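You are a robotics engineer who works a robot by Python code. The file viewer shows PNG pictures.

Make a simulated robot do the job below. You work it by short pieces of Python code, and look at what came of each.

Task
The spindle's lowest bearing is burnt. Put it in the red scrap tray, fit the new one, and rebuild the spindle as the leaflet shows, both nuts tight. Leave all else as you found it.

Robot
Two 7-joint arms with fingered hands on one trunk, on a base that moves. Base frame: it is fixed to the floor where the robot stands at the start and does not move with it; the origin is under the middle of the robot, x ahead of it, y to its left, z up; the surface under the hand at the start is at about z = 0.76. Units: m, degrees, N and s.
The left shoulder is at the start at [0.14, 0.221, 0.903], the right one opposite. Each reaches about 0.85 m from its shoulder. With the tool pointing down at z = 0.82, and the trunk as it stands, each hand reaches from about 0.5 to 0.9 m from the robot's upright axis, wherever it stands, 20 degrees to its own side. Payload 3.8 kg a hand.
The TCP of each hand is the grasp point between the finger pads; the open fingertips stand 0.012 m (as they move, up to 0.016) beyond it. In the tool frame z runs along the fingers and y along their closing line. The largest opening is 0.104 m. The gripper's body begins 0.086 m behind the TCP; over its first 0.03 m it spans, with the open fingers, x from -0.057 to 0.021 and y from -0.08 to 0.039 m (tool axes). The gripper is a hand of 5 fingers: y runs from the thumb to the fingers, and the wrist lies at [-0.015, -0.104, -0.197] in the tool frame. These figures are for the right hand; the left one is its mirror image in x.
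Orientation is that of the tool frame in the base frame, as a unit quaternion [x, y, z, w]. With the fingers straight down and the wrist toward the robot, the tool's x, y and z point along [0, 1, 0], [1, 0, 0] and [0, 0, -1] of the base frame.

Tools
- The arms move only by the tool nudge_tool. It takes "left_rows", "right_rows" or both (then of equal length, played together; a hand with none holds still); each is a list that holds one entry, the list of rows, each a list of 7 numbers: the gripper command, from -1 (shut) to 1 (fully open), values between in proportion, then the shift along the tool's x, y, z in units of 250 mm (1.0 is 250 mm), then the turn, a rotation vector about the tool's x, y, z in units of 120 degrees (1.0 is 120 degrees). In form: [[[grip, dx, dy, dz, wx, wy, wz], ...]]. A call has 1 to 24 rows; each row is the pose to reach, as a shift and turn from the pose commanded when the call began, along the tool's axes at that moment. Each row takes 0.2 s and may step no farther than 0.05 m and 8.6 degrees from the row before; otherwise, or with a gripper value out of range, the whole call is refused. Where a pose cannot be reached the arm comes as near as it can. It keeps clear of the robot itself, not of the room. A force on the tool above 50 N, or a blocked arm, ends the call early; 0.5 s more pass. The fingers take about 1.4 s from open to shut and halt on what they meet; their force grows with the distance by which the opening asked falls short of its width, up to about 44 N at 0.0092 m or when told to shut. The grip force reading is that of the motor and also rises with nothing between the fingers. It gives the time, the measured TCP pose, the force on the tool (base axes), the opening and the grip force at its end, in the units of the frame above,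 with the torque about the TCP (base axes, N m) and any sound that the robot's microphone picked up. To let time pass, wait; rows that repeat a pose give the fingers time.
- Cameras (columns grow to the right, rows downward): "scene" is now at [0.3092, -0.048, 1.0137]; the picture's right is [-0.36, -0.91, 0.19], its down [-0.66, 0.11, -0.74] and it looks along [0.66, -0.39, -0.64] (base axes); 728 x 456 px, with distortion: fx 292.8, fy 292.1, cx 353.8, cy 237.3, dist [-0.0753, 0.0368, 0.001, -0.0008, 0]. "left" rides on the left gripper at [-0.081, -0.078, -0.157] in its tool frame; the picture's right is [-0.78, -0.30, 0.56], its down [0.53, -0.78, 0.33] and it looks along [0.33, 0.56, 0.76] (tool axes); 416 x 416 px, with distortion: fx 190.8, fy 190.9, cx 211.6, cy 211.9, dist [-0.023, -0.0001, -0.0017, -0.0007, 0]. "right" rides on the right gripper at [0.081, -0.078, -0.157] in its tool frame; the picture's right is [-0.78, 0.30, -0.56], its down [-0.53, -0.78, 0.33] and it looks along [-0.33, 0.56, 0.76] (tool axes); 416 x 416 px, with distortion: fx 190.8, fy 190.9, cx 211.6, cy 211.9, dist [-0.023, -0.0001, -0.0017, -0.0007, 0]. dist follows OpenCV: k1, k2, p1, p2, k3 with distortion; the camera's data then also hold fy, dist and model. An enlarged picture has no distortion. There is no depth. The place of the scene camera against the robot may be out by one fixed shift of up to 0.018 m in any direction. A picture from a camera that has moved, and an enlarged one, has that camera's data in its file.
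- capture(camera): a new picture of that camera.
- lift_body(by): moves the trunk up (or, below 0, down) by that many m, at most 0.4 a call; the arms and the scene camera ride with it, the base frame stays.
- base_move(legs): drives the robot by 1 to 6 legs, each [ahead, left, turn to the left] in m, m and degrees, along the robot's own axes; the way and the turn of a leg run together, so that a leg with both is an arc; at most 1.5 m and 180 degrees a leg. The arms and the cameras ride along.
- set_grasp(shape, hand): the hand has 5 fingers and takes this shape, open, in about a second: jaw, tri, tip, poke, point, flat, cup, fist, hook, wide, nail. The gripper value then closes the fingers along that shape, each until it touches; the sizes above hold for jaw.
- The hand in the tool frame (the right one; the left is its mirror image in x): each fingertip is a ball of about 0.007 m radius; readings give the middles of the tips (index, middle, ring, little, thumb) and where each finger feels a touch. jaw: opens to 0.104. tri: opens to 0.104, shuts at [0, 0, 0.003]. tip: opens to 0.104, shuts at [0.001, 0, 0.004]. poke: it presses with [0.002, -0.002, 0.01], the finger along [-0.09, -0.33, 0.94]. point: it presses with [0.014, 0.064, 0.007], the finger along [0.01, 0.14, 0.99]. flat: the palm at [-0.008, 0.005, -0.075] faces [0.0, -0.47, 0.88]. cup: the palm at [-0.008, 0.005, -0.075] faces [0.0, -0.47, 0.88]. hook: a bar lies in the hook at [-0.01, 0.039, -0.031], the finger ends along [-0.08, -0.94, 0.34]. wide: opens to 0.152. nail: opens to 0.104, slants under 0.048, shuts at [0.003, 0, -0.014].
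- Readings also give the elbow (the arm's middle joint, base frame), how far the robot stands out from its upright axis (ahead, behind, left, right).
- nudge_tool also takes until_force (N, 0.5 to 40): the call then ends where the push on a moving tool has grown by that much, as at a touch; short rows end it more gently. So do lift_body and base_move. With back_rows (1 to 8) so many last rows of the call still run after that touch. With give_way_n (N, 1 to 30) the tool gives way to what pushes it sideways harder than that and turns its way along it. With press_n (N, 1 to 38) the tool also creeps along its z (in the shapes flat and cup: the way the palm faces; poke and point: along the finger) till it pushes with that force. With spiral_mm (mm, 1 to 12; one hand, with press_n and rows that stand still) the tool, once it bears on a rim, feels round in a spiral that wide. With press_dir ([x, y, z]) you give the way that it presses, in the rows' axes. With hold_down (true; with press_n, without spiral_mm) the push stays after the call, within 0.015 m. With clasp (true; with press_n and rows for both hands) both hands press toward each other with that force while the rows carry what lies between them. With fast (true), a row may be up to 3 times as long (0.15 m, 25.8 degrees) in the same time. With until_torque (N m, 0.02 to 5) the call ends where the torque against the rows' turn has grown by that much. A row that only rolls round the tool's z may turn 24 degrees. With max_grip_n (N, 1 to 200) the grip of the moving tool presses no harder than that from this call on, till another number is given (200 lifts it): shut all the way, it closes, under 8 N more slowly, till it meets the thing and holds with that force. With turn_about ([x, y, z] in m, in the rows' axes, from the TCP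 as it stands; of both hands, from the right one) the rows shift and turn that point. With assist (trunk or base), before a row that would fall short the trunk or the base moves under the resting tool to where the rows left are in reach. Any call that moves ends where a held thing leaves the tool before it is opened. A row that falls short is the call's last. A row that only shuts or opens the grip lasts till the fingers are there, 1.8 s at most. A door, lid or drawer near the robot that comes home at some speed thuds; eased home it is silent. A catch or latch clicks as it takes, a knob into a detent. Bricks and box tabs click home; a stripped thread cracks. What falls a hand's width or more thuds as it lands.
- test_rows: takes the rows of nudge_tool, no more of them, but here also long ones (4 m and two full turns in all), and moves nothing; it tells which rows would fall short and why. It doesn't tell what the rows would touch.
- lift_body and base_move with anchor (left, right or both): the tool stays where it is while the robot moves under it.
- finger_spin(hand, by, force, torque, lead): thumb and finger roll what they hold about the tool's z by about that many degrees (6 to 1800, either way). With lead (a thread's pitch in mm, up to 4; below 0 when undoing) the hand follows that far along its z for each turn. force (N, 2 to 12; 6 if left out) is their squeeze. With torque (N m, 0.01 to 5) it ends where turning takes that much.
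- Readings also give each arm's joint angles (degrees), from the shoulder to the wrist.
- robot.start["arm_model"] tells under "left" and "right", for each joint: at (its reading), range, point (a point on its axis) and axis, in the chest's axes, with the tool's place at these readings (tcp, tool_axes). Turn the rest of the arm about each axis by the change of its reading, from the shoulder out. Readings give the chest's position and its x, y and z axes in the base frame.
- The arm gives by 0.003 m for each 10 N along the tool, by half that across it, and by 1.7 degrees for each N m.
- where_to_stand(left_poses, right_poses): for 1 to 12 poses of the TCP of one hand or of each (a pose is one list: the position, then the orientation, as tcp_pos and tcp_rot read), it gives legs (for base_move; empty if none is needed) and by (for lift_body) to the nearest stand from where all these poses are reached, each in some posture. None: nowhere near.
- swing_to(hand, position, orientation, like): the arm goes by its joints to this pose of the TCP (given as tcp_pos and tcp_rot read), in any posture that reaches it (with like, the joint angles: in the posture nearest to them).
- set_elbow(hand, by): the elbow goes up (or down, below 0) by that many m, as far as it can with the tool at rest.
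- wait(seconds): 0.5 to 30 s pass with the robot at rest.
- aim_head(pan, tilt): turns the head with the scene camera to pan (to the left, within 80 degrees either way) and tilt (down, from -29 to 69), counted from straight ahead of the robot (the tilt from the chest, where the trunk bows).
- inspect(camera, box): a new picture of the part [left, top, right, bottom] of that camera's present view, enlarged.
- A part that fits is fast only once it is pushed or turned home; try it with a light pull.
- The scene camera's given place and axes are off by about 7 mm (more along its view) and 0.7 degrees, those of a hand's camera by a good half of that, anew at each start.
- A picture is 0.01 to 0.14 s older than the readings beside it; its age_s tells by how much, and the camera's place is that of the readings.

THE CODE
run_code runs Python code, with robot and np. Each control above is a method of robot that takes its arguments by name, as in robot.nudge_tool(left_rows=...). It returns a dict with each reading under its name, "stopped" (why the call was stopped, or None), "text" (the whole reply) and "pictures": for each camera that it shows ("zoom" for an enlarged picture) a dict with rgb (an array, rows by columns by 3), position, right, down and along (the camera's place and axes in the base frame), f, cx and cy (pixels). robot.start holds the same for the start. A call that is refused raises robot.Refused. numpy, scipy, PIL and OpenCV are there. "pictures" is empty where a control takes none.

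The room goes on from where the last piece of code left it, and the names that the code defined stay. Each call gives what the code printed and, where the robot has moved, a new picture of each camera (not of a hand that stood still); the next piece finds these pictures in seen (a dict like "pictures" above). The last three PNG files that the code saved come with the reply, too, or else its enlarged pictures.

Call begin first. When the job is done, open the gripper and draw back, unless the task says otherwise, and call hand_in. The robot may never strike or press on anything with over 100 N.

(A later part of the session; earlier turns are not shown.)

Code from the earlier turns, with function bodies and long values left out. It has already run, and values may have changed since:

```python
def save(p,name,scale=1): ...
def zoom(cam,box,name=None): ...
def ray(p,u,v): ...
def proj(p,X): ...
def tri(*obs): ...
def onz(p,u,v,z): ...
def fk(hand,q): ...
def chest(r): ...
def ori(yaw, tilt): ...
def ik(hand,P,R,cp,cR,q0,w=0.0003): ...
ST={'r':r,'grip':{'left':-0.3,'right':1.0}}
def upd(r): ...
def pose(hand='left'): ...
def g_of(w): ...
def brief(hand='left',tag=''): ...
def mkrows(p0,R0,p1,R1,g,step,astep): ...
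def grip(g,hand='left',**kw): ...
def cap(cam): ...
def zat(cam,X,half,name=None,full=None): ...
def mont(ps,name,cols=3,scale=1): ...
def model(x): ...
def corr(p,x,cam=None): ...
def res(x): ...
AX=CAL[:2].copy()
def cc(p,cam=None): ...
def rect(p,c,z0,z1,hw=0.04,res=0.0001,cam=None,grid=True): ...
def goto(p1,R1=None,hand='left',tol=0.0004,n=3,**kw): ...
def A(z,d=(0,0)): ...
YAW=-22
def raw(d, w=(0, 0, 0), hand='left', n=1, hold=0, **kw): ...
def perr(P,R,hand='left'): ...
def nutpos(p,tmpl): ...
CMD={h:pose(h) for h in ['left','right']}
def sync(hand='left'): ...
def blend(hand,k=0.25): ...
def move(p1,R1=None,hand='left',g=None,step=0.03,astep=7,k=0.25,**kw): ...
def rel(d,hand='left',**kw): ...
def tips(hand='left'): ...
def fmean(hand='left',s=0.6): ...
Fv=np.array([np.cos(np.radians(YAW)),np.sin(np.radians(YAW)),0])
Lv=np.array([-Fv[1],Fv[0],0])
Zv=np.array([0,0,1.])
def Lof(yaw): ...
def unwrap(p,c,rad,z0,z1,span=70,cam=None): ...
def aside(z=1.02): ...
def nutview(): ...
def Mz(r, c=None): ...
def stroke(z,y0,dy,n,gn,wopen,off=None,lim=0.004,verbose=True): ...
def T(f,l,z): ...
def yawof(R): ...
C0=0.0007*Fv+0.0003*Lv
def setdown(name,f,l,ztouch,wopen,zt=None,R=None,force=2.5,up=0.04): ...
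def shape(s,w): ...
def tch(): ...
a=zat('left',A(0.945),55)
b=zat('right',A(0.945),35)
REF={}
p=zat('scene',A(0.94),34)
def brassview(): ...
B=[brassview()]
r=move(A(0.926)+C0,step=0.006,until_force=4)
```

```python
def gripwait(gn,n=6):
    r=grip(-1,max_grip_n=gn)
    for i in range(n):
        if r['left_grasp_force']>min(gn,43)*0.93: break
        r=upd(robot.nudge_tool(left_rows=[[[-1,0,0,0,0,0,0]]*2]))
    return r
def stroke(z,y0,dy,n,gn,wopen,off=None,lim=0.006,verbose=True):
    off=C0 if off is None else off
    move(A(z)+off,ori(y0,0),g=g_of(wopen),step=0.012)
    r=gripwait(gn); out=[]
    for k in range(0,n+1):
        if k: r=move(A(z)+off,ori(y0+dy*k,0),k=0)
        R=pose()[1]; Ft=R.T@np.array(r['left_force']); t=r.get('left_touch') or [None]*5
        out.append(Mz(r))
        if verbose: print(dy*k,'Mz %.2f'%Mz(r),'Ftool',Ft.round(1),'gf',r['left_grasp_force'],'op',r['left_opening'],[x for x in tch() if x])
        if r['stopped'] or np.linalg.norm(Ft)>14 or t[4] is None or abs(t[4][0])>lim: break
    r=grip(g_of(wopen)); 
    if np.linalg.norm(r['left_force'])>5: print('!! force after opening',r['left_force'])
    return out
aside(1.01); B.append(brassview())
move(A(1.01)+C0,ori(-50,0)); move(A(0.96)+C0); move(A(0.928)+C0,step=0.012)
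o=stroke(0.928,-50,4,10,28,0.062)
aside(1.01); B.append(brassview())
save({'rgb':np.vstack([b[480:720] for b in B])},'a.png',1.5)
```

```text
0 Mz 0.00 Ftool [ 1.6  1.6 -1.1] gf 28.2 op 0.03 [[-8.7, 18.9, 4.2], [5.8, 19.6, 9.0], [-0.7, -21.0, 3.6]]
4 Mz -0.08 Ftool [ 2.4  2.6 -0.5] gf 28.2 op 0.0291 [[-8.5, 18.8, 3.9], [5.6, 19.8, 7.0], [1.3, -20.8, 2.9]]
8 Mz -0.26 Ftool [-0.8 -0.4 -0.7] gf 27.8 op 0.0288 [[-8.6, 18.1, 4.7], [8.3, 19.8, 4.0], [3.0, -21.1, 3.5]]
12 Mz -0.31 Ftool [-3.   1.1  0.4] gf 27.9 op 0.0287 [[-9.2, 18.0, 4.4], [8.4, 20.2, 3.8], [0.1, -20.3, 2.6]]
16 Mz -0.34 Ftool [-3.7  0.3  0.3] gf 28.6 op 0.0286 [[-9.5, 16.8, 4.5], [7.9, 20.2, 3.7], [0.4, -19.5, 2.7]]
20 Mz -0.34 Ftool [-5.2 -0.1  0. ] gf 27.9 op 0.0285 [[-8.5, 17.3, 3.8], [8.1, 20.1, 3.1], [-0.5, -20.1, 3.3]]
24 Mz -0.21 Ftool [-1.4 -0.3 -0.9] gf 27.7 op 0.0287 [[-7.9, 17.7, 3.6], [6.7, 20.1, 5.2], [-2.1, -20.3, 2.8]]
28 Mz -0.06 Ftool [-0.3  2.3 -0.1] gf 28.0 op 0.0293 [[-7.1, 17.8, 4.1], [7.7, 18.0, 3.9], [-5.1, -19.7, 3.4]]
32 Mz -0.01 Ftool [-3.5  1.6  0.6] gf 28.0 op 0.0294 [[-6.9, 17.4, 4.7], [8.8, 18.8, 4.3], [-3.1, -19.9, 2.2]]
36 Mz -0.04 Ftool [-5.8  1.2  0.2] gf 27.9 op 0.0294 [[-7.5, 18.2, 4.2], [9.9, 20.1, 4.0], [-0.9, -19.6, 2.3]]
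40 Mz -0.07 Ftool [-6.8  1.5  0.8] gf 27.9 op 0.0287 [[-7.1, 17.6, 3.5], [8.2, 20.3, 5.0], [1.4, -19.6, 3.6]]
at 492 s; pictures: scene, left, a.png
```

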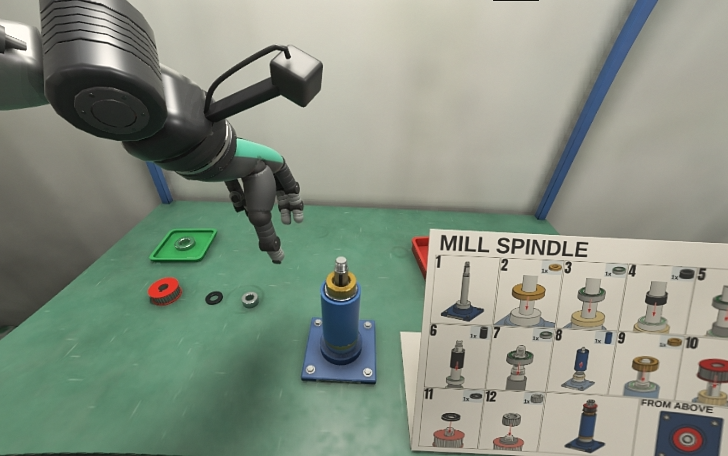

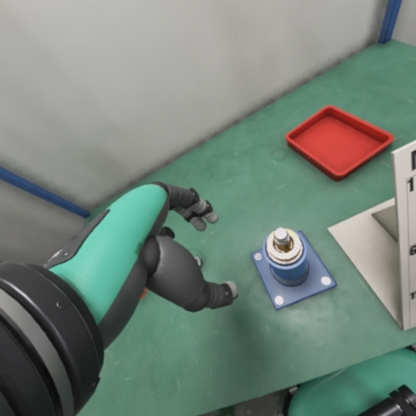

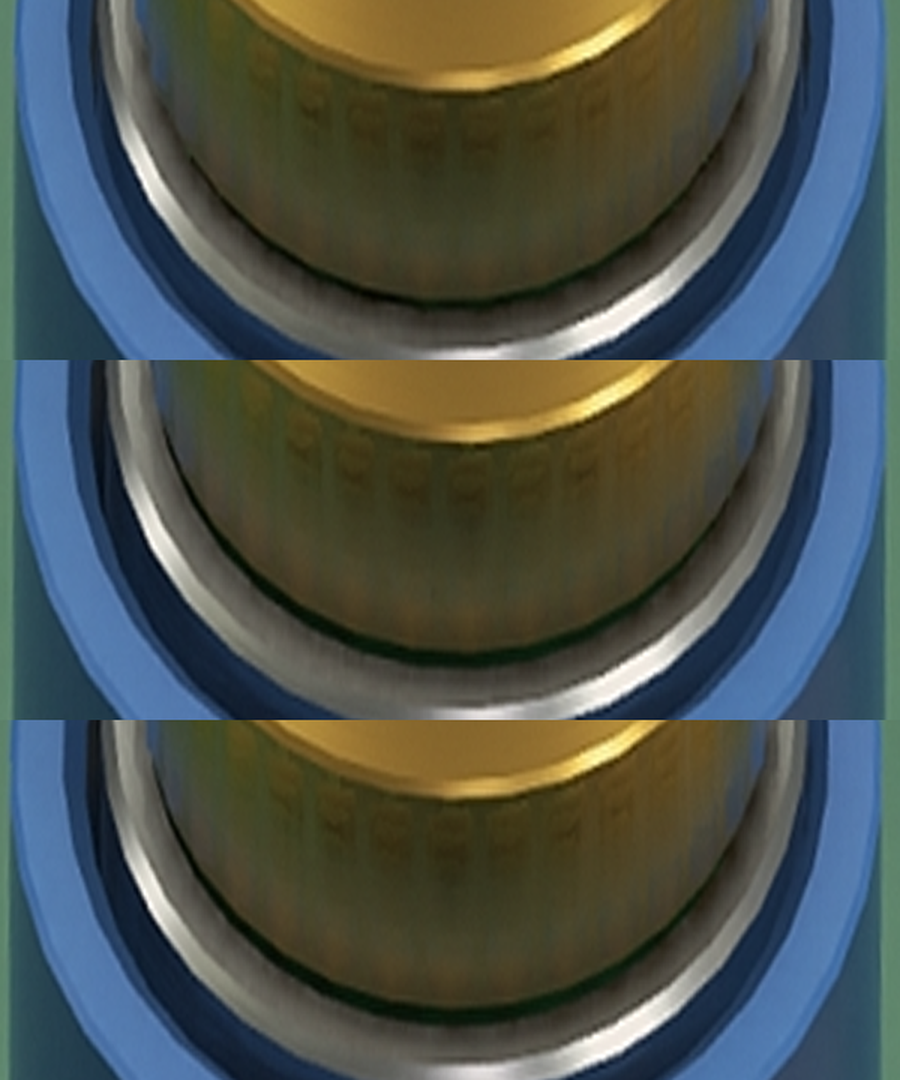

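```python
def turn(z0,z1,y0,y1,off,**kw):
    move(A(z1)+off,ori(y1,0),astep=8,k=0.15,**kw); return ST['r']
zb=0.928; tot=0
C0=0.0005*Fv+0.0*Lv
move(A(1.01)+C0,ori(-50,0),g=g_of(0.056)); move(A(0.96)+C0)
def unscrew(n,zb,pitch=0.0015,y0=-65,y1=45,gn=9,w=0.056):
    for i in range(n):
        r=move(A(zb)+C0,ori(y0,0),g=g_of(w),astep=8,step=0.012)
        if r['stopped'] or np.linalg.norm(r['left_force'])>4: brief(tag='!!'); return zb,False
        r=gripwait(gn); t0=[x for x in tch() if x]
        zb+=pitch*(y1-y0)/360
        r=move(A(zb)+C0,ori(y1,0),astep=6,k=0.15); m=Mz(r); F=r['left_force']
        if r['stopped']: brief(); return zb,False
        r=move(A(zb+0.0025)+C0,k=0); Fz=fmean()[0][2]
        print(i,'zb %.4f'%zb,'Mz %.2f'%m,F,'pull Fz',Fz,'z',pose()[0][2],t0,[x for x in tch() if x])
        if Fz>-2.0: return zb,True
        move(A(zb)+C0,k=0); grip(g_of(w))
    return zb,False
zb,free=unscrew(4,zb); print(zb,free)
if not free: aside(1.01); B.append(brassview()); mont([B[-2],B[-1]],'a.png',2)
```

```text
0 zb 0.9285 Mz -0.02 [5.3, 0.5, -0.8] pull Fz -2.8 z 0.9288 [[-5.8, 18.1, 3.8], [7.9, 18.9, 4.6], [-0.5, -20.9, 3.1]] [[-7.1, 19.7, 4.0], [7.1, 20.2, 3.3], [-0.2, -19.5, 3.1]]
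1 zb 0.9289 Mz 0.01 [1.9, -0.2, 3.5] pull Fz -0.1 z 0.9305 [[-6.8, 18.7, 3.9], [7.6, 18.3, 4.9], [0.4, -20.6, 3.2]] [[-9.2, 18.1, 4.1], [7.7, 19.3, 5.6], [-0.9, -20.4, 2.3]]
0.9289166666666667 True
at 515 s; pictures: scene, left
```

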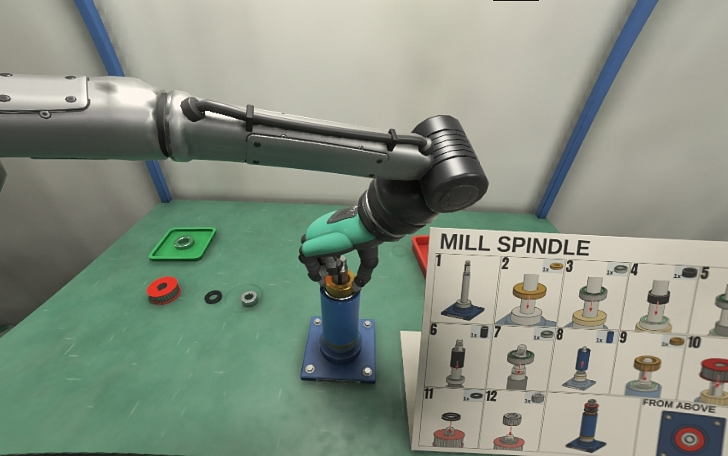

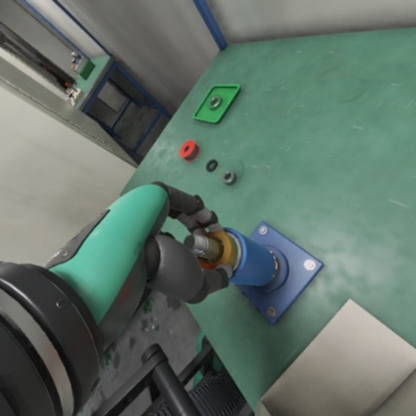

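```python
move(A(zb)+C0,k=0); grip(g_of(0.056))
def unscrew(n,zb,pitch=0.0015,y0=-65,y1=45,gn=9,w=0.056,test=True):
    for i in range(n):
        r=move(A(zb)+C0,ori(y0,0),g=g_of(w),astep=8,step=0.012)
        if r['stopped'] or np.linalg.norm(r['left_force'])>4: brief(tag='!!'); return zb,False
        r=gripwait(gn); t0=[x for x in tch() if x]
        zb+=pitch*(y1-y0)/360
        r=move(A(zb)+C0,ori(y1,0),astep=6,k=0.15); m=Mz(r); F=r['left_force']
        if r['stopped']: brief(); return zb,False
        print(i,'zb %.4f'%zb,'Mz %.2f'%m,F,'z',pose()[0][2],[x for x in tch() if x],end=' ')
        if test:
            F0=fmean()[0][2]; r=move(A(zb+0.003)+C0,k=0); Fz=fmean()[0][2]; print('pull',F0,Fz,end='')
            if Fz>-2.0 and Fz-F0>-1.8: print(); return zb,True
            move(A(zb)+C0,k=0)
        print(); grip(g_of(w))
    return zb,False
zb,free=unscrew(5,zb,test=False); print(zb,free)
move(A(zb)+C0,ori(YAW,0)); aside(1.01); B.append(brassview()); mont([B[-2],B[-1]],'a.png',2)
```

```text
0 zb 0.9294 Mz -0.07 [4.2, -3.5, 0.4] z 0.93 [[-8.2, 18.7, 4.1], [7.1, 19.4, 3.9], [-1.1, -20.8, 3.0]] 
1 zb 0.9298 Mz -0.03 [3.8, -2.4, -0.5] z 0.9298 [[-7.6, 18.8, 4.3], [8.4, 20.3, 2.1], [0.2, -20.1, 2.7]] 
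2 zb 0.9303 Mz -0.08 [5.0, -1.6, 0.2] z 0.9296 [[-7.3, 20.0, 4.5], [5.9, 20.1, 4.0], [-1.7, -20.4, 3.1]] 
3 zb 0.9308 Mz -0.05 [4.9, -1.2, -0.3] z 0.9308 [[-8.1, 19.1, 3.2], [6.4, 19.5, 3.3], [1.3, -20.8, 2.2]] 
4 zb 0.9312 Mz -0.03 [4.3, -1.9, 1.9] z 0.9326 [[-7.0, 18.1, 4.2], [8.9, 19.5, 4.0], [-0.6, -20.2, 3.3]] 
0.9312083333333334 False
at 587 s; pictures: scene, left, a.png
```

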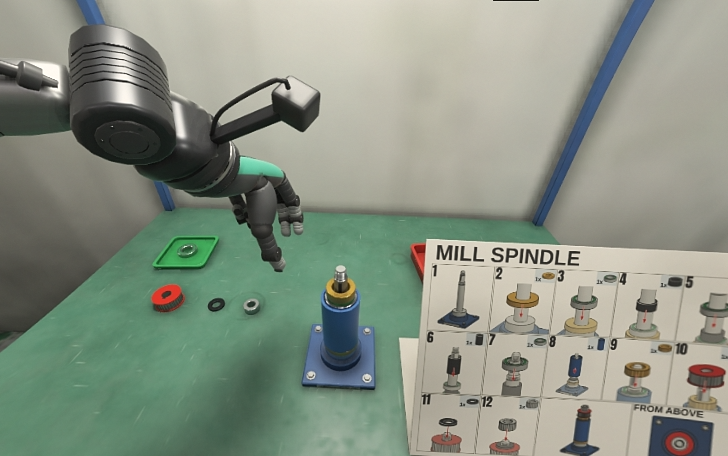

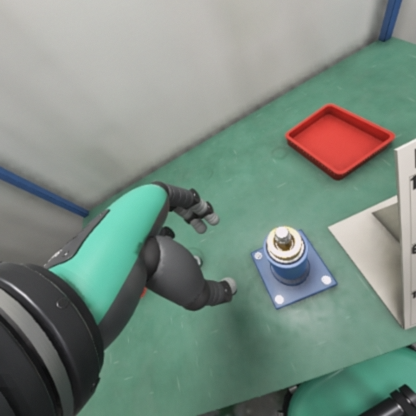

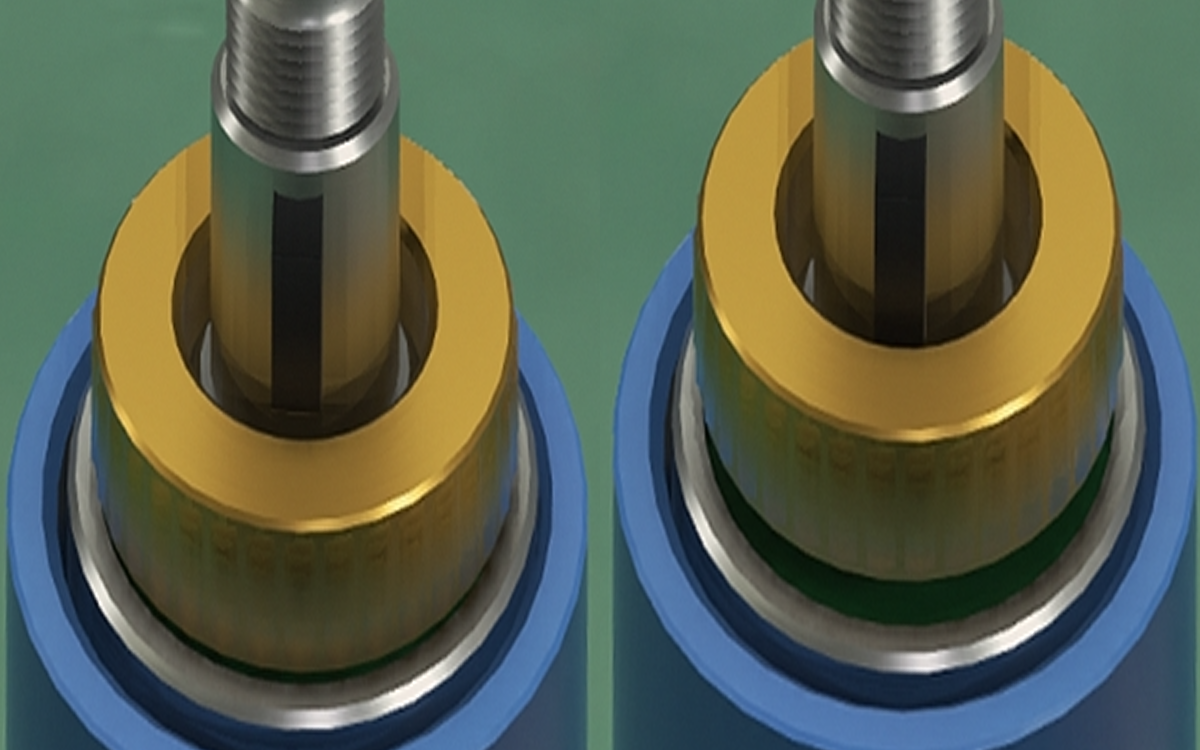

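```python
r=upd(robot.wait(seconds=1)); print(r['robot x, y, heading'],r['head pan, tilt'],r['chest position'],r['trunk travel left (down, up)'])
p=zat('scene',A(0.94),34); save({'rgb':rect(p,AX,0.885,0.98)},'c.png')
p=zat('left',A(0.94),34); save({'rgb':rect(p,AX,0.885,0.98)},'b.png')
```

```text
[0.0005, -0.0029, -11.7] [-7.9, 25.0] [0.0215, -0.0047, 1.1207] [-0.193, 0.264]
at 588 s; pictures: scene, c.png, b.png
```

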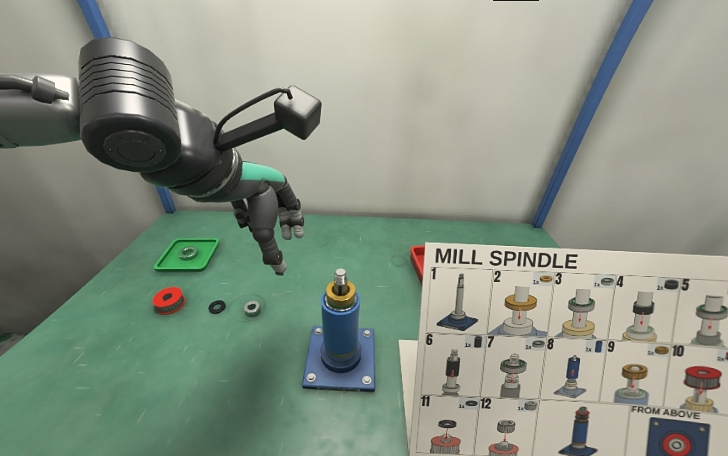

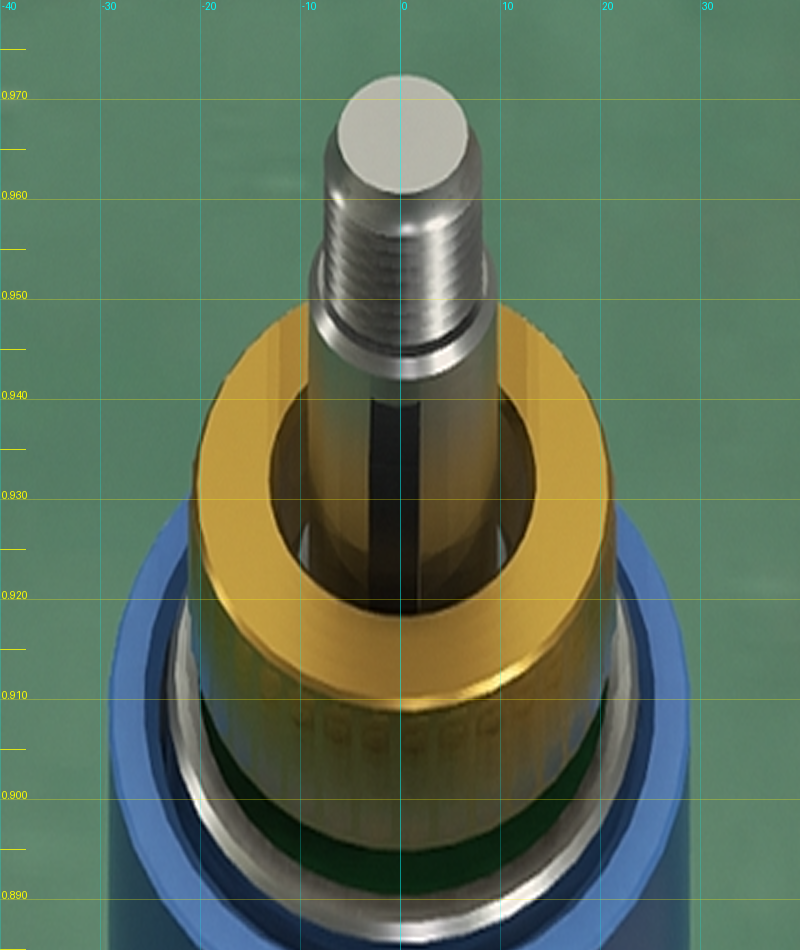

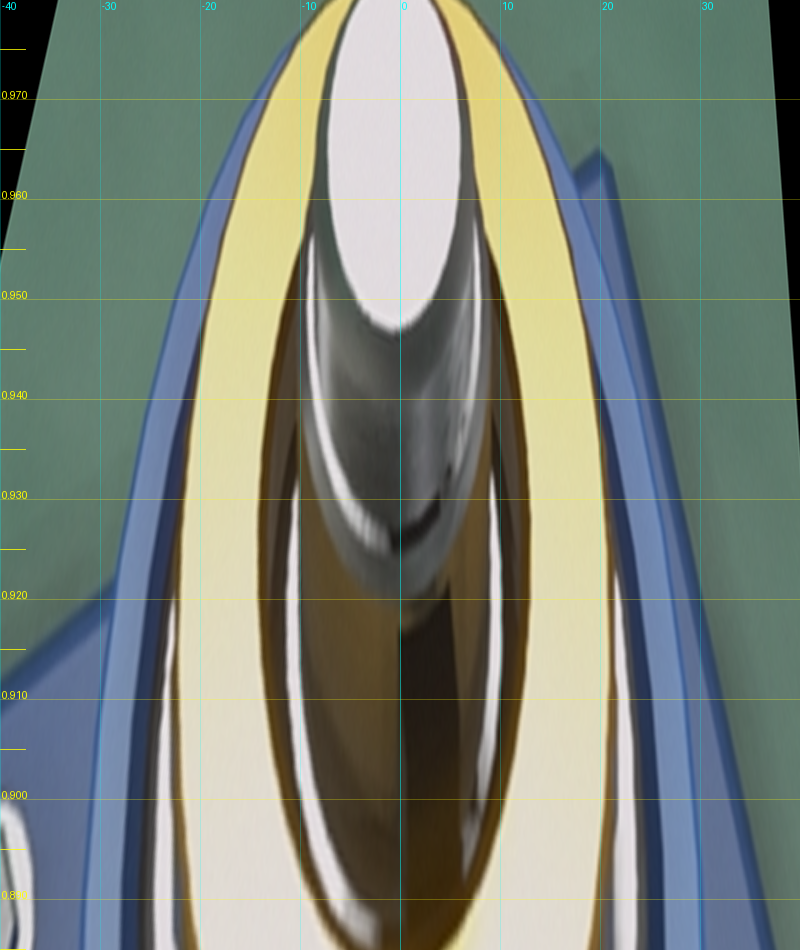

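```python
C0=0.001*Fv+0.0002*Lv
move(A(1.01)+C0,ori(-50,0),g=g_of(0.056)); move(A(0.96)+C0)
zb,free=unscrew(9,0.9305); print(zb,free)
mont([zat('left',A(0.935),55),zat('right',A(0.935),35)],'c.png',2)
```

```text
0 zb 0.9310 Mz -0.05 [6.8, 0.3, -0.4] z 0.9302 [[-6.2, 19.9, 4.0], [7.1, 19.6, 4.4], [-1.1, -20.2, 3.5]] pull 0.5 -4.8
1 zb 0.9314 Mz -0.04 [5.2, -1.1, 2.4] z 0.9323 [[-8.1, 18.6, 3.6], [6.8, 18.7, 3.9], [0.7, -20.7, 2.7]] pull 2.1 -2.6
2 zb 0.9319 Mz -0.02 [4.6, -1.5, -0.2] z 0.9308 [[-7.3, 17.7, 3.7], [7.9, 19.0, 3.1], [-1.7, -21.0, 2.6]] pull 0.3 -4.1
3 zb 0.9323 Mz -0.01 [3.2, -1.7, 0.8] z 0.9329 [[-7.3, 18.8, 3.7], [6.8, 18.5, 3.5], [-1.1, -20.9, 2.5]] pull 0.1 -3.4
4 zb 0.9328 Mz -0.05 [5.9, -2.6, 1.5] z 0.9332 [[-8.1, 18.6, 4.3], [7.9, 20.6, 4.3], [-0.1, -19.9, 3.5]] pull 2.2 -3.1
5 zb 0.9333 Mz -0.05 [4.1, -1.7, 1.5] z 0.9327 [[-7.4, 17.6, 3.7], [7.4, 18.7, 3.6], [-1.0, -20.9, 3.1]] pull 0.2 -3.6
6 zb 0.9337 Mz 0.03 [1.2, 1.0, -0.8] z 0.9325 [[-8.1, 20.4, 4.2], [6.7, 18.6, 4.5], [-0.3, -20.0, 2.7]] pull -1.3 -0.6
0.9337083333333334 True
at 688 s; pictures: scene, left, c.png
```

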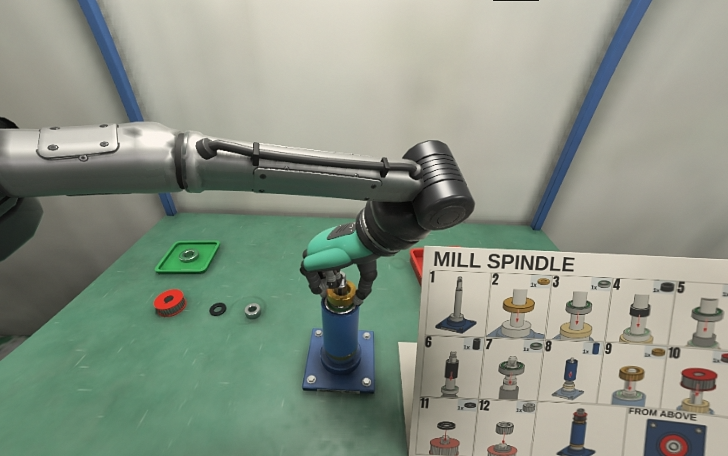

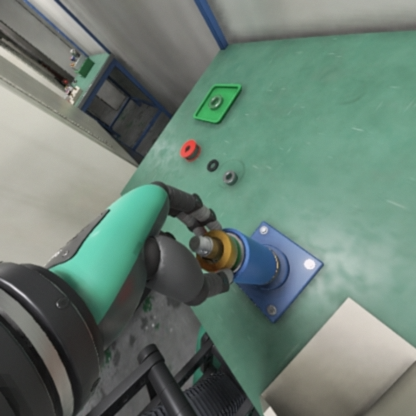

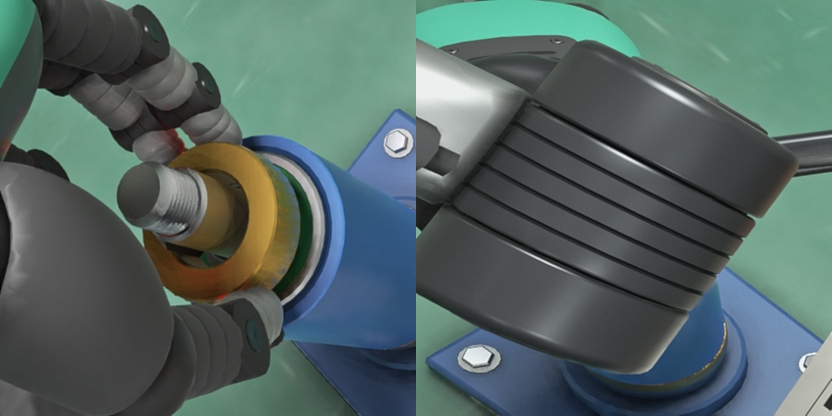

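```python
for i in range(7):
    r=rel([0,0,0.008],k=0.1); brief()
    if r['stopped'] or np.linalg.norm(r['left_force'])>7: break
else:
    move(A(1.0)+C0,ori(YAW,0)); REF['brass']=(zat('left',pose()[0],55,'b.png'),pose(),tips(),tch()); print(tch())
    setdown('brass',0.10,0.46,0.773,0.062,zt=1.0,R=ori(YAW,0),up=0.05,force=2)
    rel([0,0,0.17]); upd(robot.wait(seconds=0.7))
    p=zat('scene',A(0.93),34); save({'rgb':rect(p,AX,0.875,0.98)},'c.png')
```

```text
t 689.3 pos [ 0.462  -0.1525  0.9452] F [0.9, 0.1, -1.2] M [-0.01, 0.0, 0.0] open 0.0342 gf 8.8 
 t 690.0 pos [ 0.4616 -0.1524  0.9548] F [-0.4, -0.4, -1.2] M [0.01, 0.0, 0.01] open 0.0342 gf 8.8 
 t 690.6 pos [ 0.4633 -0.1521  0.9605] F [-0.4, 0.0, -1.9] M [0.03, 0.02, 0.01] open 0.0349 gf 9.1 
 t 691.1 pos [ 0.4633 -0.1522  0.9677] F [-0.7, -0.1, -0.8] M [0.01, 0.04, -0.03] open 0.0346 gf 8.7 
 t 691.6 pos [ 0.4632 -0.1528  0.9772] F [0.2, 0.1, -0.8] M [0.03, 0.0, 0.0] open 0.0342 gf 9.1 
 t 692.3 pos [ 0.4636 -0.1524  0.9856] F [0.6, 0.3, -1.7] M [0.0, 0.0, 0.01] open 0.0342 gf 9.2 
 t 693.1 pos [ 0.463  -0.1527  0.9931] F [-0.6, 0.1, -1.0] M [-0.01, 0.0, 0.04] open 0.0338 gf 8.9 
[[-8.5, 19.5, 4.3], [6.8, 18.0, 3.7], None, None, [-0.1, -20.7, 3.7]]
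 t 701.9 pos [0.726  0.2372 0.7862] F [-0.1, 0.3, -1.5] M [-0.01, -0.01, 0.0] open 0.0337 gf 8.3 
stopped: stopped in row 9 (left hand): the force on the tool changed by as much as was asked; the commanded pose now lies on the row's line, as far along as the tool got
 t 704.2 pos [0.7265 0.2357 0.7721] F [0.5, -0.2, -0.9] M [-0.04, -0.02, 0.0] open 0.0336 gf 9.1 STOP stopped in row 9 (left hand): the force on the tool changed by as much as was asked; the commanded pose now lies on the row's line, as far along as the tool got
 t 705.9 pos [0.7261 0.2358 0.7716] F [-0.5, -0.1, 1.0] M [0.01, 0.0, 0.02] open 0.0616 gf 0.0 
 t 707.5 pos [0.7251 0.2362 0.8224] F [0.2, 0.3, -0.2] M [0.02, 0.01, 0.0] open 0.0616 gf 0.0
at 710 s; pictures: scene, left, b.png, a.png, c.png
```

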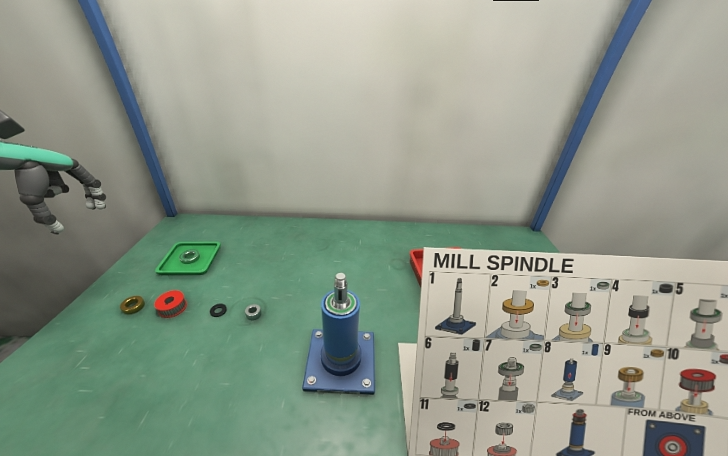

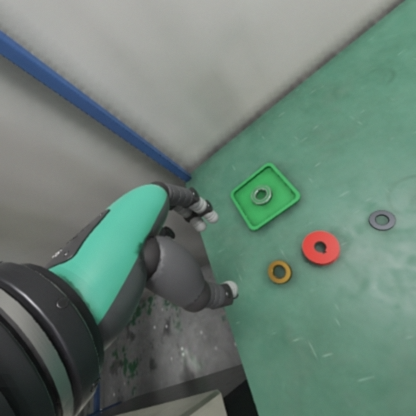

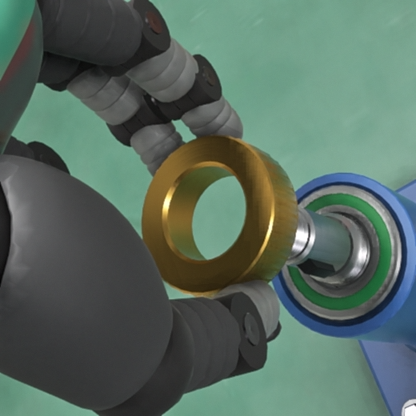

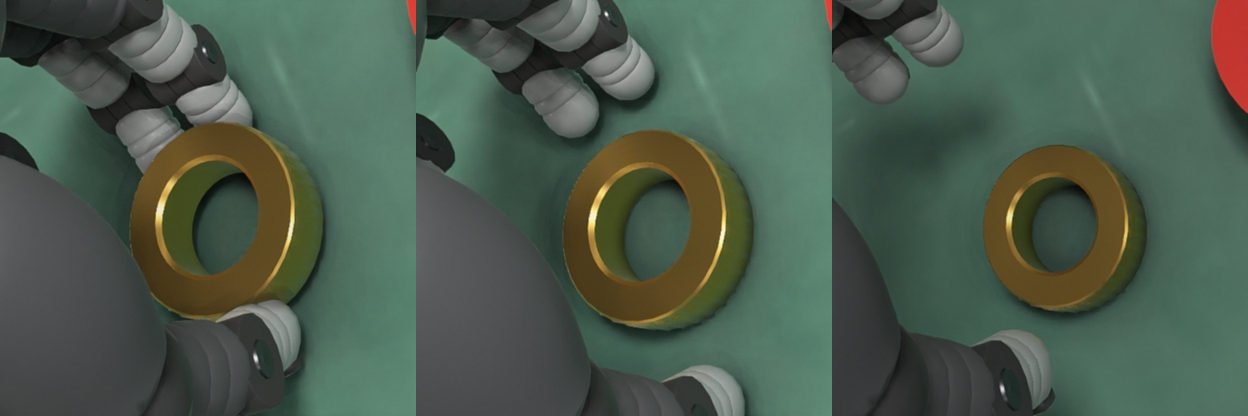

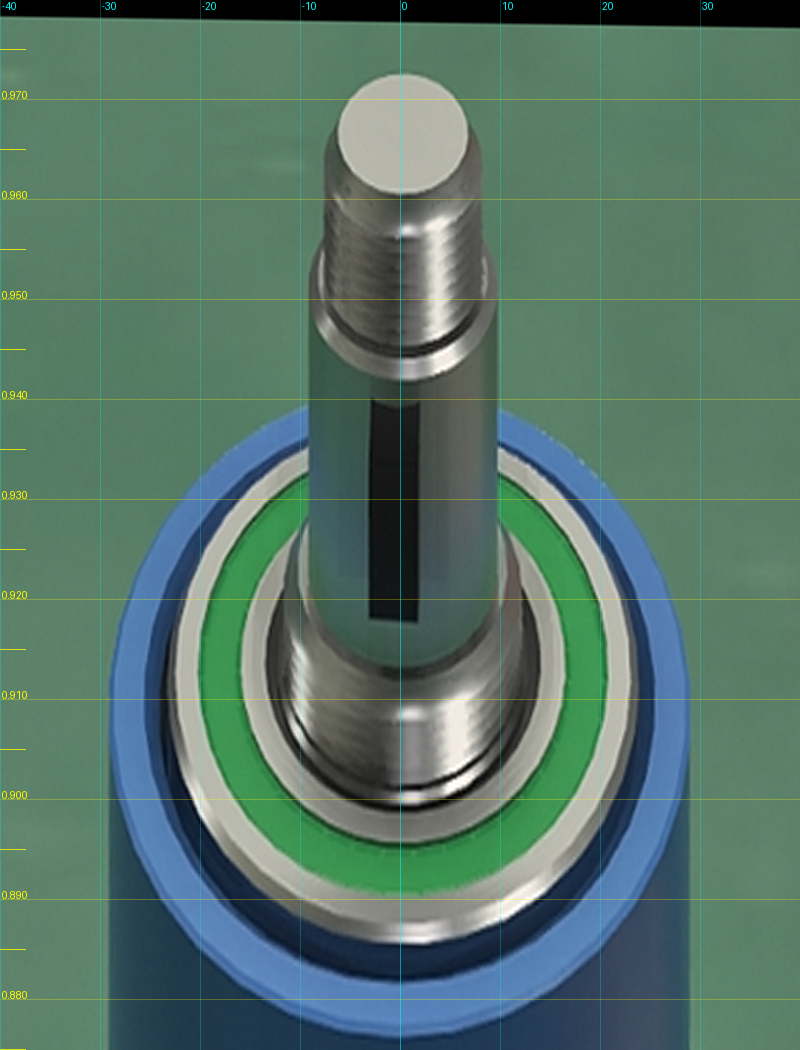

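```python
ST['grip']['left']=g_of(0.08)
RS=ori(YAW,10)
def tcp_for(R,X,zt=0.0035): return np.array(X)-R[:,2]*zt   # TCP that puts the fingertip middles at X
move(A(1.01)+C0,RS); move(tcp_for(RS,A(0.94)+C0)); r=move(tcp_for(RS,A(0.900)+C0),step=0.006,until_force=3); brief(); print(tch())
a=zat('left',A(0.92),60); b=zat('right',A(0.92),35)
if not r['stopped']:
    r=gripwait(22); brief(); print(tips(),tch())
    for i in range(4):
        r=rel([0,0,0.005],k=0.1); brief()
        if r['stopped'] or np.linalg.norm(r['left_force'])>12: break
mont([a,b,zat('left',A(0.93),60),zat('right',A(0.93),35)],'c.png',2)
```

```text
t 717.3 pos [ 0.4643 -0.1511  0.9047] F [0.2, -0.2, -0.3] M [-0.03, -0.01, -0.01] open 0.0794 gf 0.1 
[]
 t 719.0 pos [ 0.4646 -0.151   0.9048] F [0.9, 1.0, 0.0] M [0.0, -0.03, -0.01] open 0.0507 gf 21.8 
(array([-0.0082,  0.0307,  0.0036]), array([-0.0003, -0.0347,  0.0024])) [[-8.4, 25.9, 3.9], [6.7, 25.1, 5.1], None, None, [-1.4, -30.3, 3.1]]
 t 719.7 pos [ 0.4641 -0.1518  0.9061] F [1.4, -1.3, -6.1] M [0.02, 0.01, 0.01] open 0.045 gf 22.0 
 t 720.4 pos [ 0.4639 -0.1515  0.9126] F [0.6, 0.0, -5.1] M [-0.01, -0.03, 0.03] open 0.0442 gf 22.2 
 t 721.5 pos [ 0.4646 -0.1528  0.9183] F [0.3, 0.1, -4.4] M [-0.02, -0.04, -0.03] open 0.0439 gf 22.2 
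 t 722.2 pos [ 0.4635 -0.1519  0.9224] F [1.4, 1.3, -6.2] M [-0.03, -0.04, 0.03] open 0.0439 gf 22.1
at 722 s; pictures: scene, left, c.png
```

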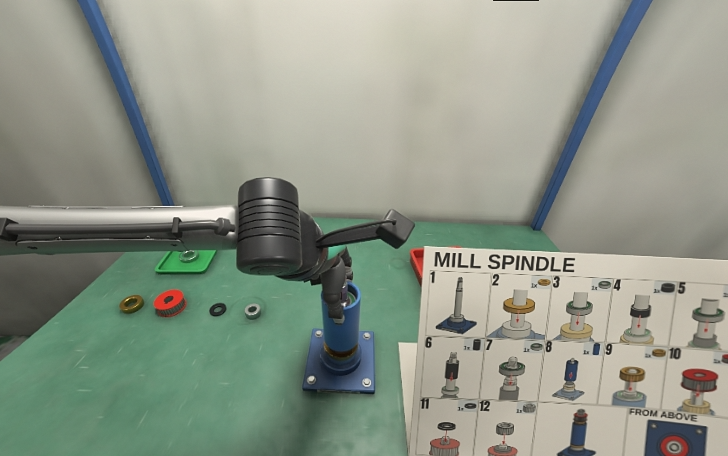

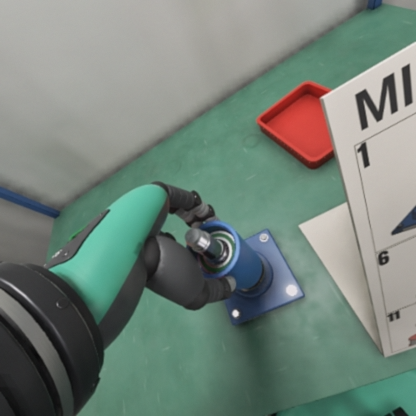

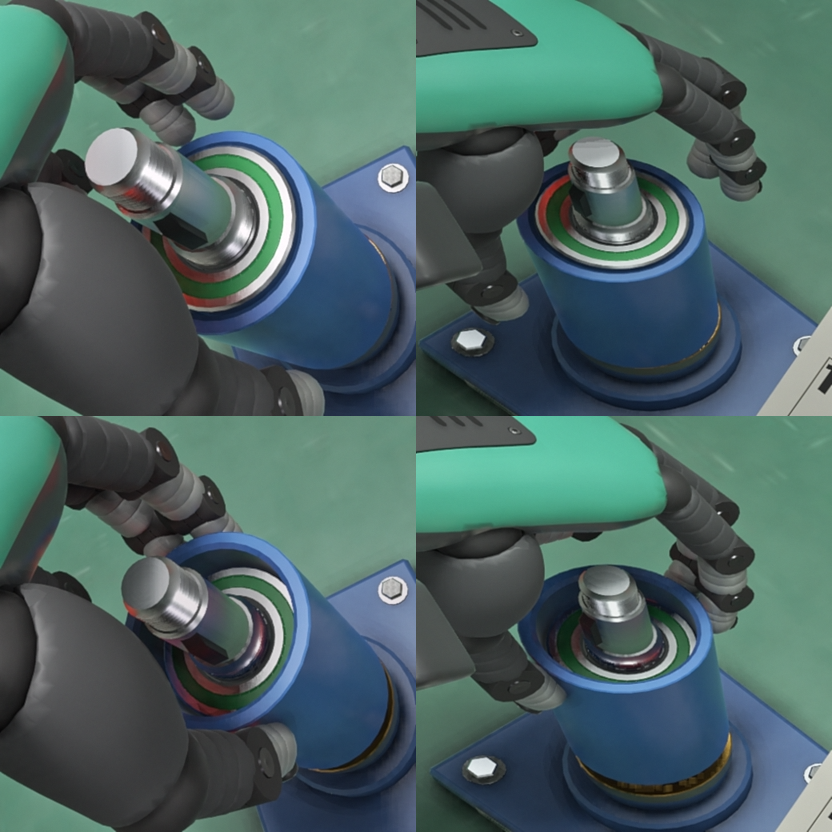

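```python
while CMD['left'][0][2]<1.085:
    r=rel([0,0,0.02],k=0.15,step=0.005); brief()
    if r['stopped'] or np.linalg.norm(r['left_force'])>12: break
print(tch()); upd(robot.wait(seconds=0.7))
REF['sleeve']=(zat('left',pose()[0]-0.03*Zv,70,'b.png'),pose(),tips(),tch())
p=zat('scene',A(0.98),110,'a.png')
p=zat('scene',A(0.87),50); save({'rgb':rect(p,AX,0.76,0.98,0.04,0.0002)},'c.png')
```

```text
t 723.2 pos [ 0.4641 -0.1515  0.9419] F [3.2, 0.6, -6.9] M [-0.01, -0.07, -0.02] open 0.0446 gf 22.3 
 t 724.3 pos [ 0.4643 -0.1526  0.9618] F [1.6, -0.1, -5.6] M [0.0, -0.07, -0.03] open 0.0446 gf 21.7 
 t 725.4 pos [ 0.4624 -0.1517  0.9838] F [1.4, -0.4, -5.4] M [0.01, -0.09, -0.01] open 0.0445 gf 22.1 
 t 726.5 pos [ 0.4635 -0.1512  1.0028] F [1.1, 0.0, -5.8] M [-0.03, -0.08, 0.02] open 0.0445 gf 22.3 
 t 727.7 pos [ 0.4618 -0.1528  1.0239] F [0.0, -0.2, -5.5] M [0.05, 0.02, 0.0] open 0.0445 gf 22.0 
 t 729.0 pos [ 0.4642 -0.1526  1.0429] F [0.5, -0.4, -4.7] M [0.0, 0.02, -0.01] open 0.0446 gf 22.0 
 t 730.1 pos [ 0.4631 -0.1526  1.063 ] F [0.1, 0.0, -4.7] M [-0.02, 0.0, 0.01] open 0.0442 gf 22.0 
 t 731.2 pos [ 0.4628 -0.1529  1.0833] F [0.5, -0.2, -5.2] M [0.0, 0.02, -0.01] open 0.0443 gf 22.0 
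 t 732.6 pos [ 0.4637 -0.1521  1.1019] F [-0.3, -0.1, -5.6] M [-0.01, 0.0, 0.0] open 0.0443 gf 21.6 
[[-7.5, 25.7, 4.0], [7.5, 26.4, 4.1], None, None, [0.5, -30.2, 2.6]]
at 733 s; pictures: scene, left, b.png, a.png, c.png
```

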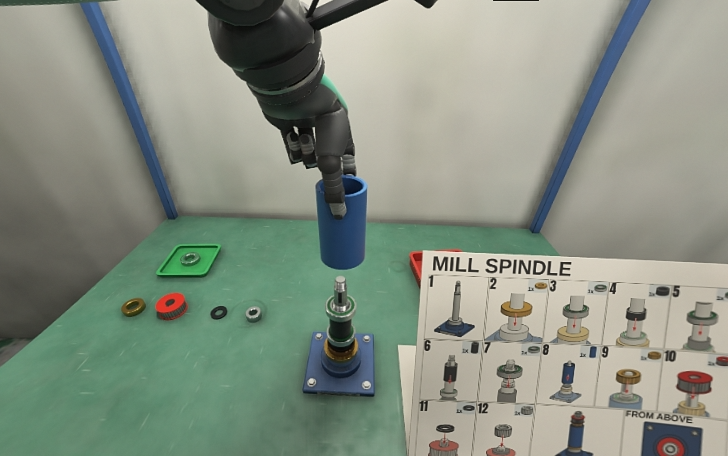

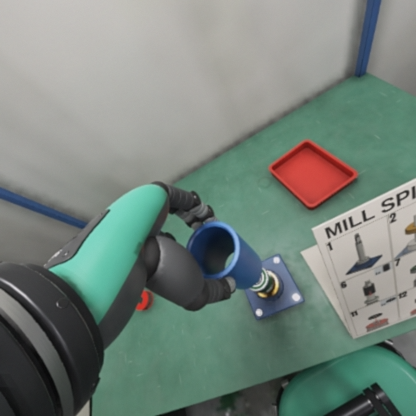

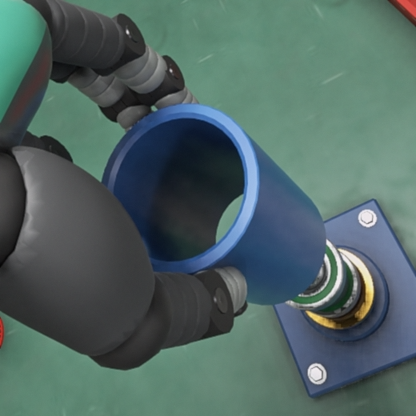

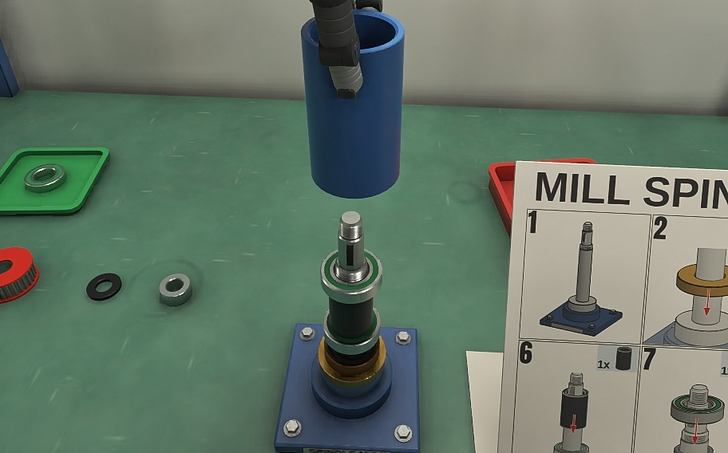

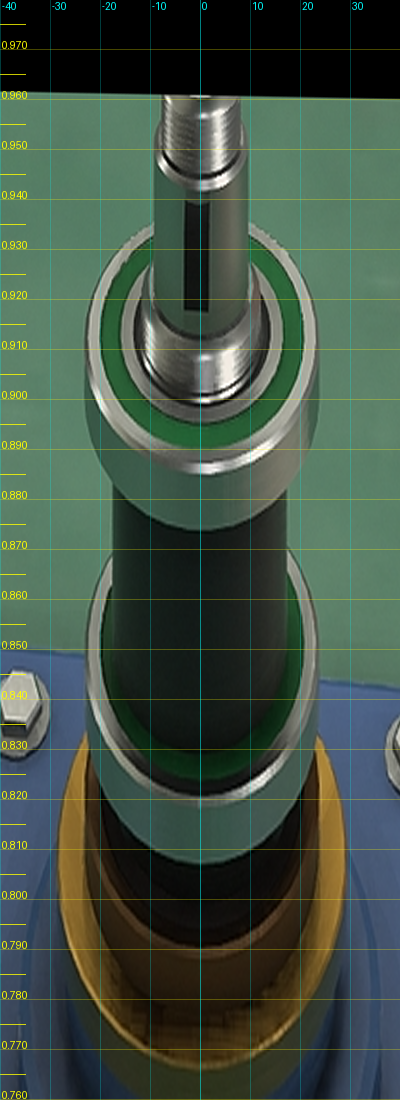

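```python
setdown('sleeve',0.21,0.11,0.853,0.082,zt=1.1,R=RS,up=0.06,force=4)
rel([0,0,0.12]); move(T(-0.02,0.13,0.90),ori(YAW,45)); upd(robot.wait(seconds=0.7))
p=zat('left',A(0.87),75,'b.png'); pl=p
p=zat('scene',A(0.87),56); mont([rect(p,AX,0.76,0.98,0.04,0.0002),rect(pl,AX,0.76,0.98,0.04,0.0002)],'c.png',2)
```

```text
t 738.3 pos [ 0.6976 -0.1317  0.863 ] F [0.1, -0.3, -5.9] M [0.0, 0.02, -0.01] open 0.044 gf 22.2 
stopped: stopped in row 10 (left hand): the force on the tool changed by as much as was asked; the commanded pose now lies on the row's line, as far along as the tool got
 t 741.0 pos [ 0.6985 -0.1305  0.8486] F [0.9, -1.2, -1.7] M [-0.04, -0.02, -0.03] open 0.044 gf 21.6 STOP stopped in row 10 (left hand): the force on the tool changed by as much as was asked; the commanded pose now lies on the row's line, as far along as the tool got
 t 742.7 pos [ 0.6969 -0.1291  0.8486] F [0.0, 0.7, -0.2] M [0.02, -0.01, -0.03] open 0.0825 gf 0.1 
 t 745.0 pos [ 0.6973 -0.1298  0.9067] F [-0.2, -0.2, -0.1] M [-0.02, 0.03, -0.01] open 0.0819 gf 0.0
at 749 s; pictures: scene, left, a.png, b.png, c.png
```

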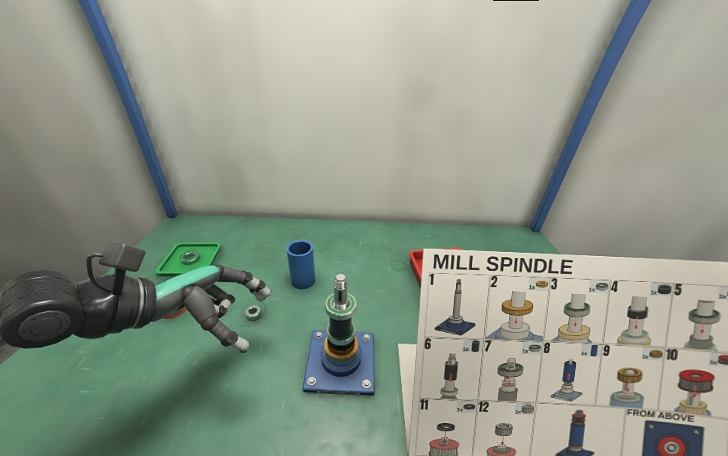

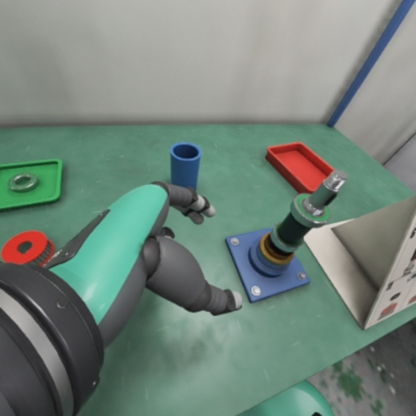

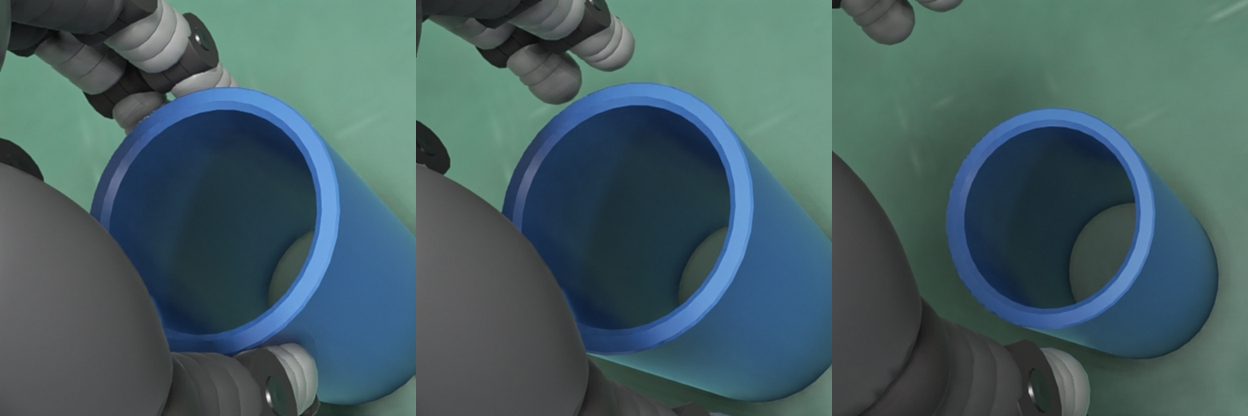

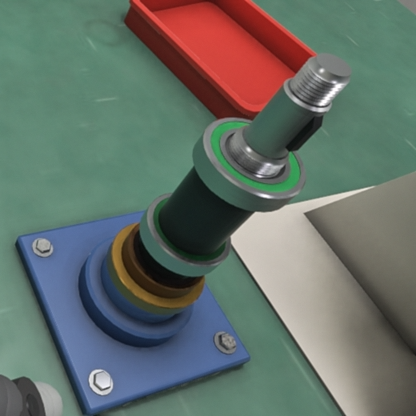

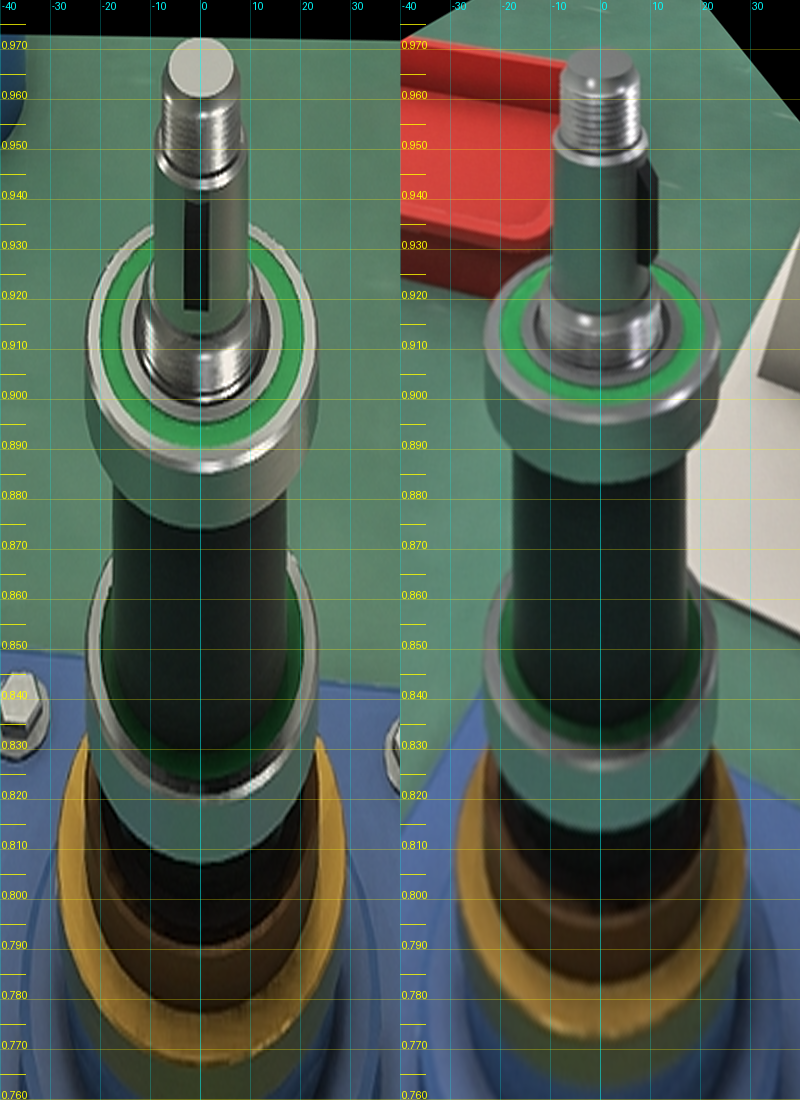

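```python
def ztrue(p,zr,rad):
    q=cc(p)['position']; d=np.linalg.norm(q[:2]-AX); return zr+rad/d*(q[2]-zr)
for nm,zs,zl,rad in [('top t',0.8865,0.8965,0.0228),('top b',0.874,0.883,0.023),('mid t',0.820,0.827,0.0228),('mid b',0.8073,0.8135,0.023),('low t',0.789,0.795,0.0228),('low b',0.7773,0.783,0.023),('ring',0.767,0.7725,0.0285)]:
    print(nm,round(ztrue(p,zs,rad),4),round(ztrue(pl,zl,rad),4))
shape('tip',0.072)
RB=ori(YAW,35); C0=0.0005*Fv
move(tcp_for(RB,A(0.9085)+C0+0.07*Lv),RB); r=move(tcp_for(RB,A(0.9085)+C0),step=0.008,until_force=3); brief(); print(tips(),tch())
upd(robot.wait(seconds=0.5))
mont([zat('left',A(0.915),55),zat('right',A(0.915),35)],'c.png',2); p=zat('scene',A(0.92),45,'a.png')
```

```text
top t 0.9138 0.9153
top b 0.9025 0.9035
mid t 0.8523 0.8534
mid b 0.8409 0.8416
low t 0.8237 0.8248
low b 0.8132 0.8144
ring 0.8124 0.8128
 t 754.3 pos [ 0.4623 -0.15    0.9115] F [0.6, 0.6, -0.2] M [0.01, 0.02, 0.03] open 0.07 gf 0.1 
(array([0.0001, 0.0425, 0.0042]), array([ 0.    , -0.0441,  0.0034])) []
at 755 s; pictures: scene, left, c.png, a.png
```

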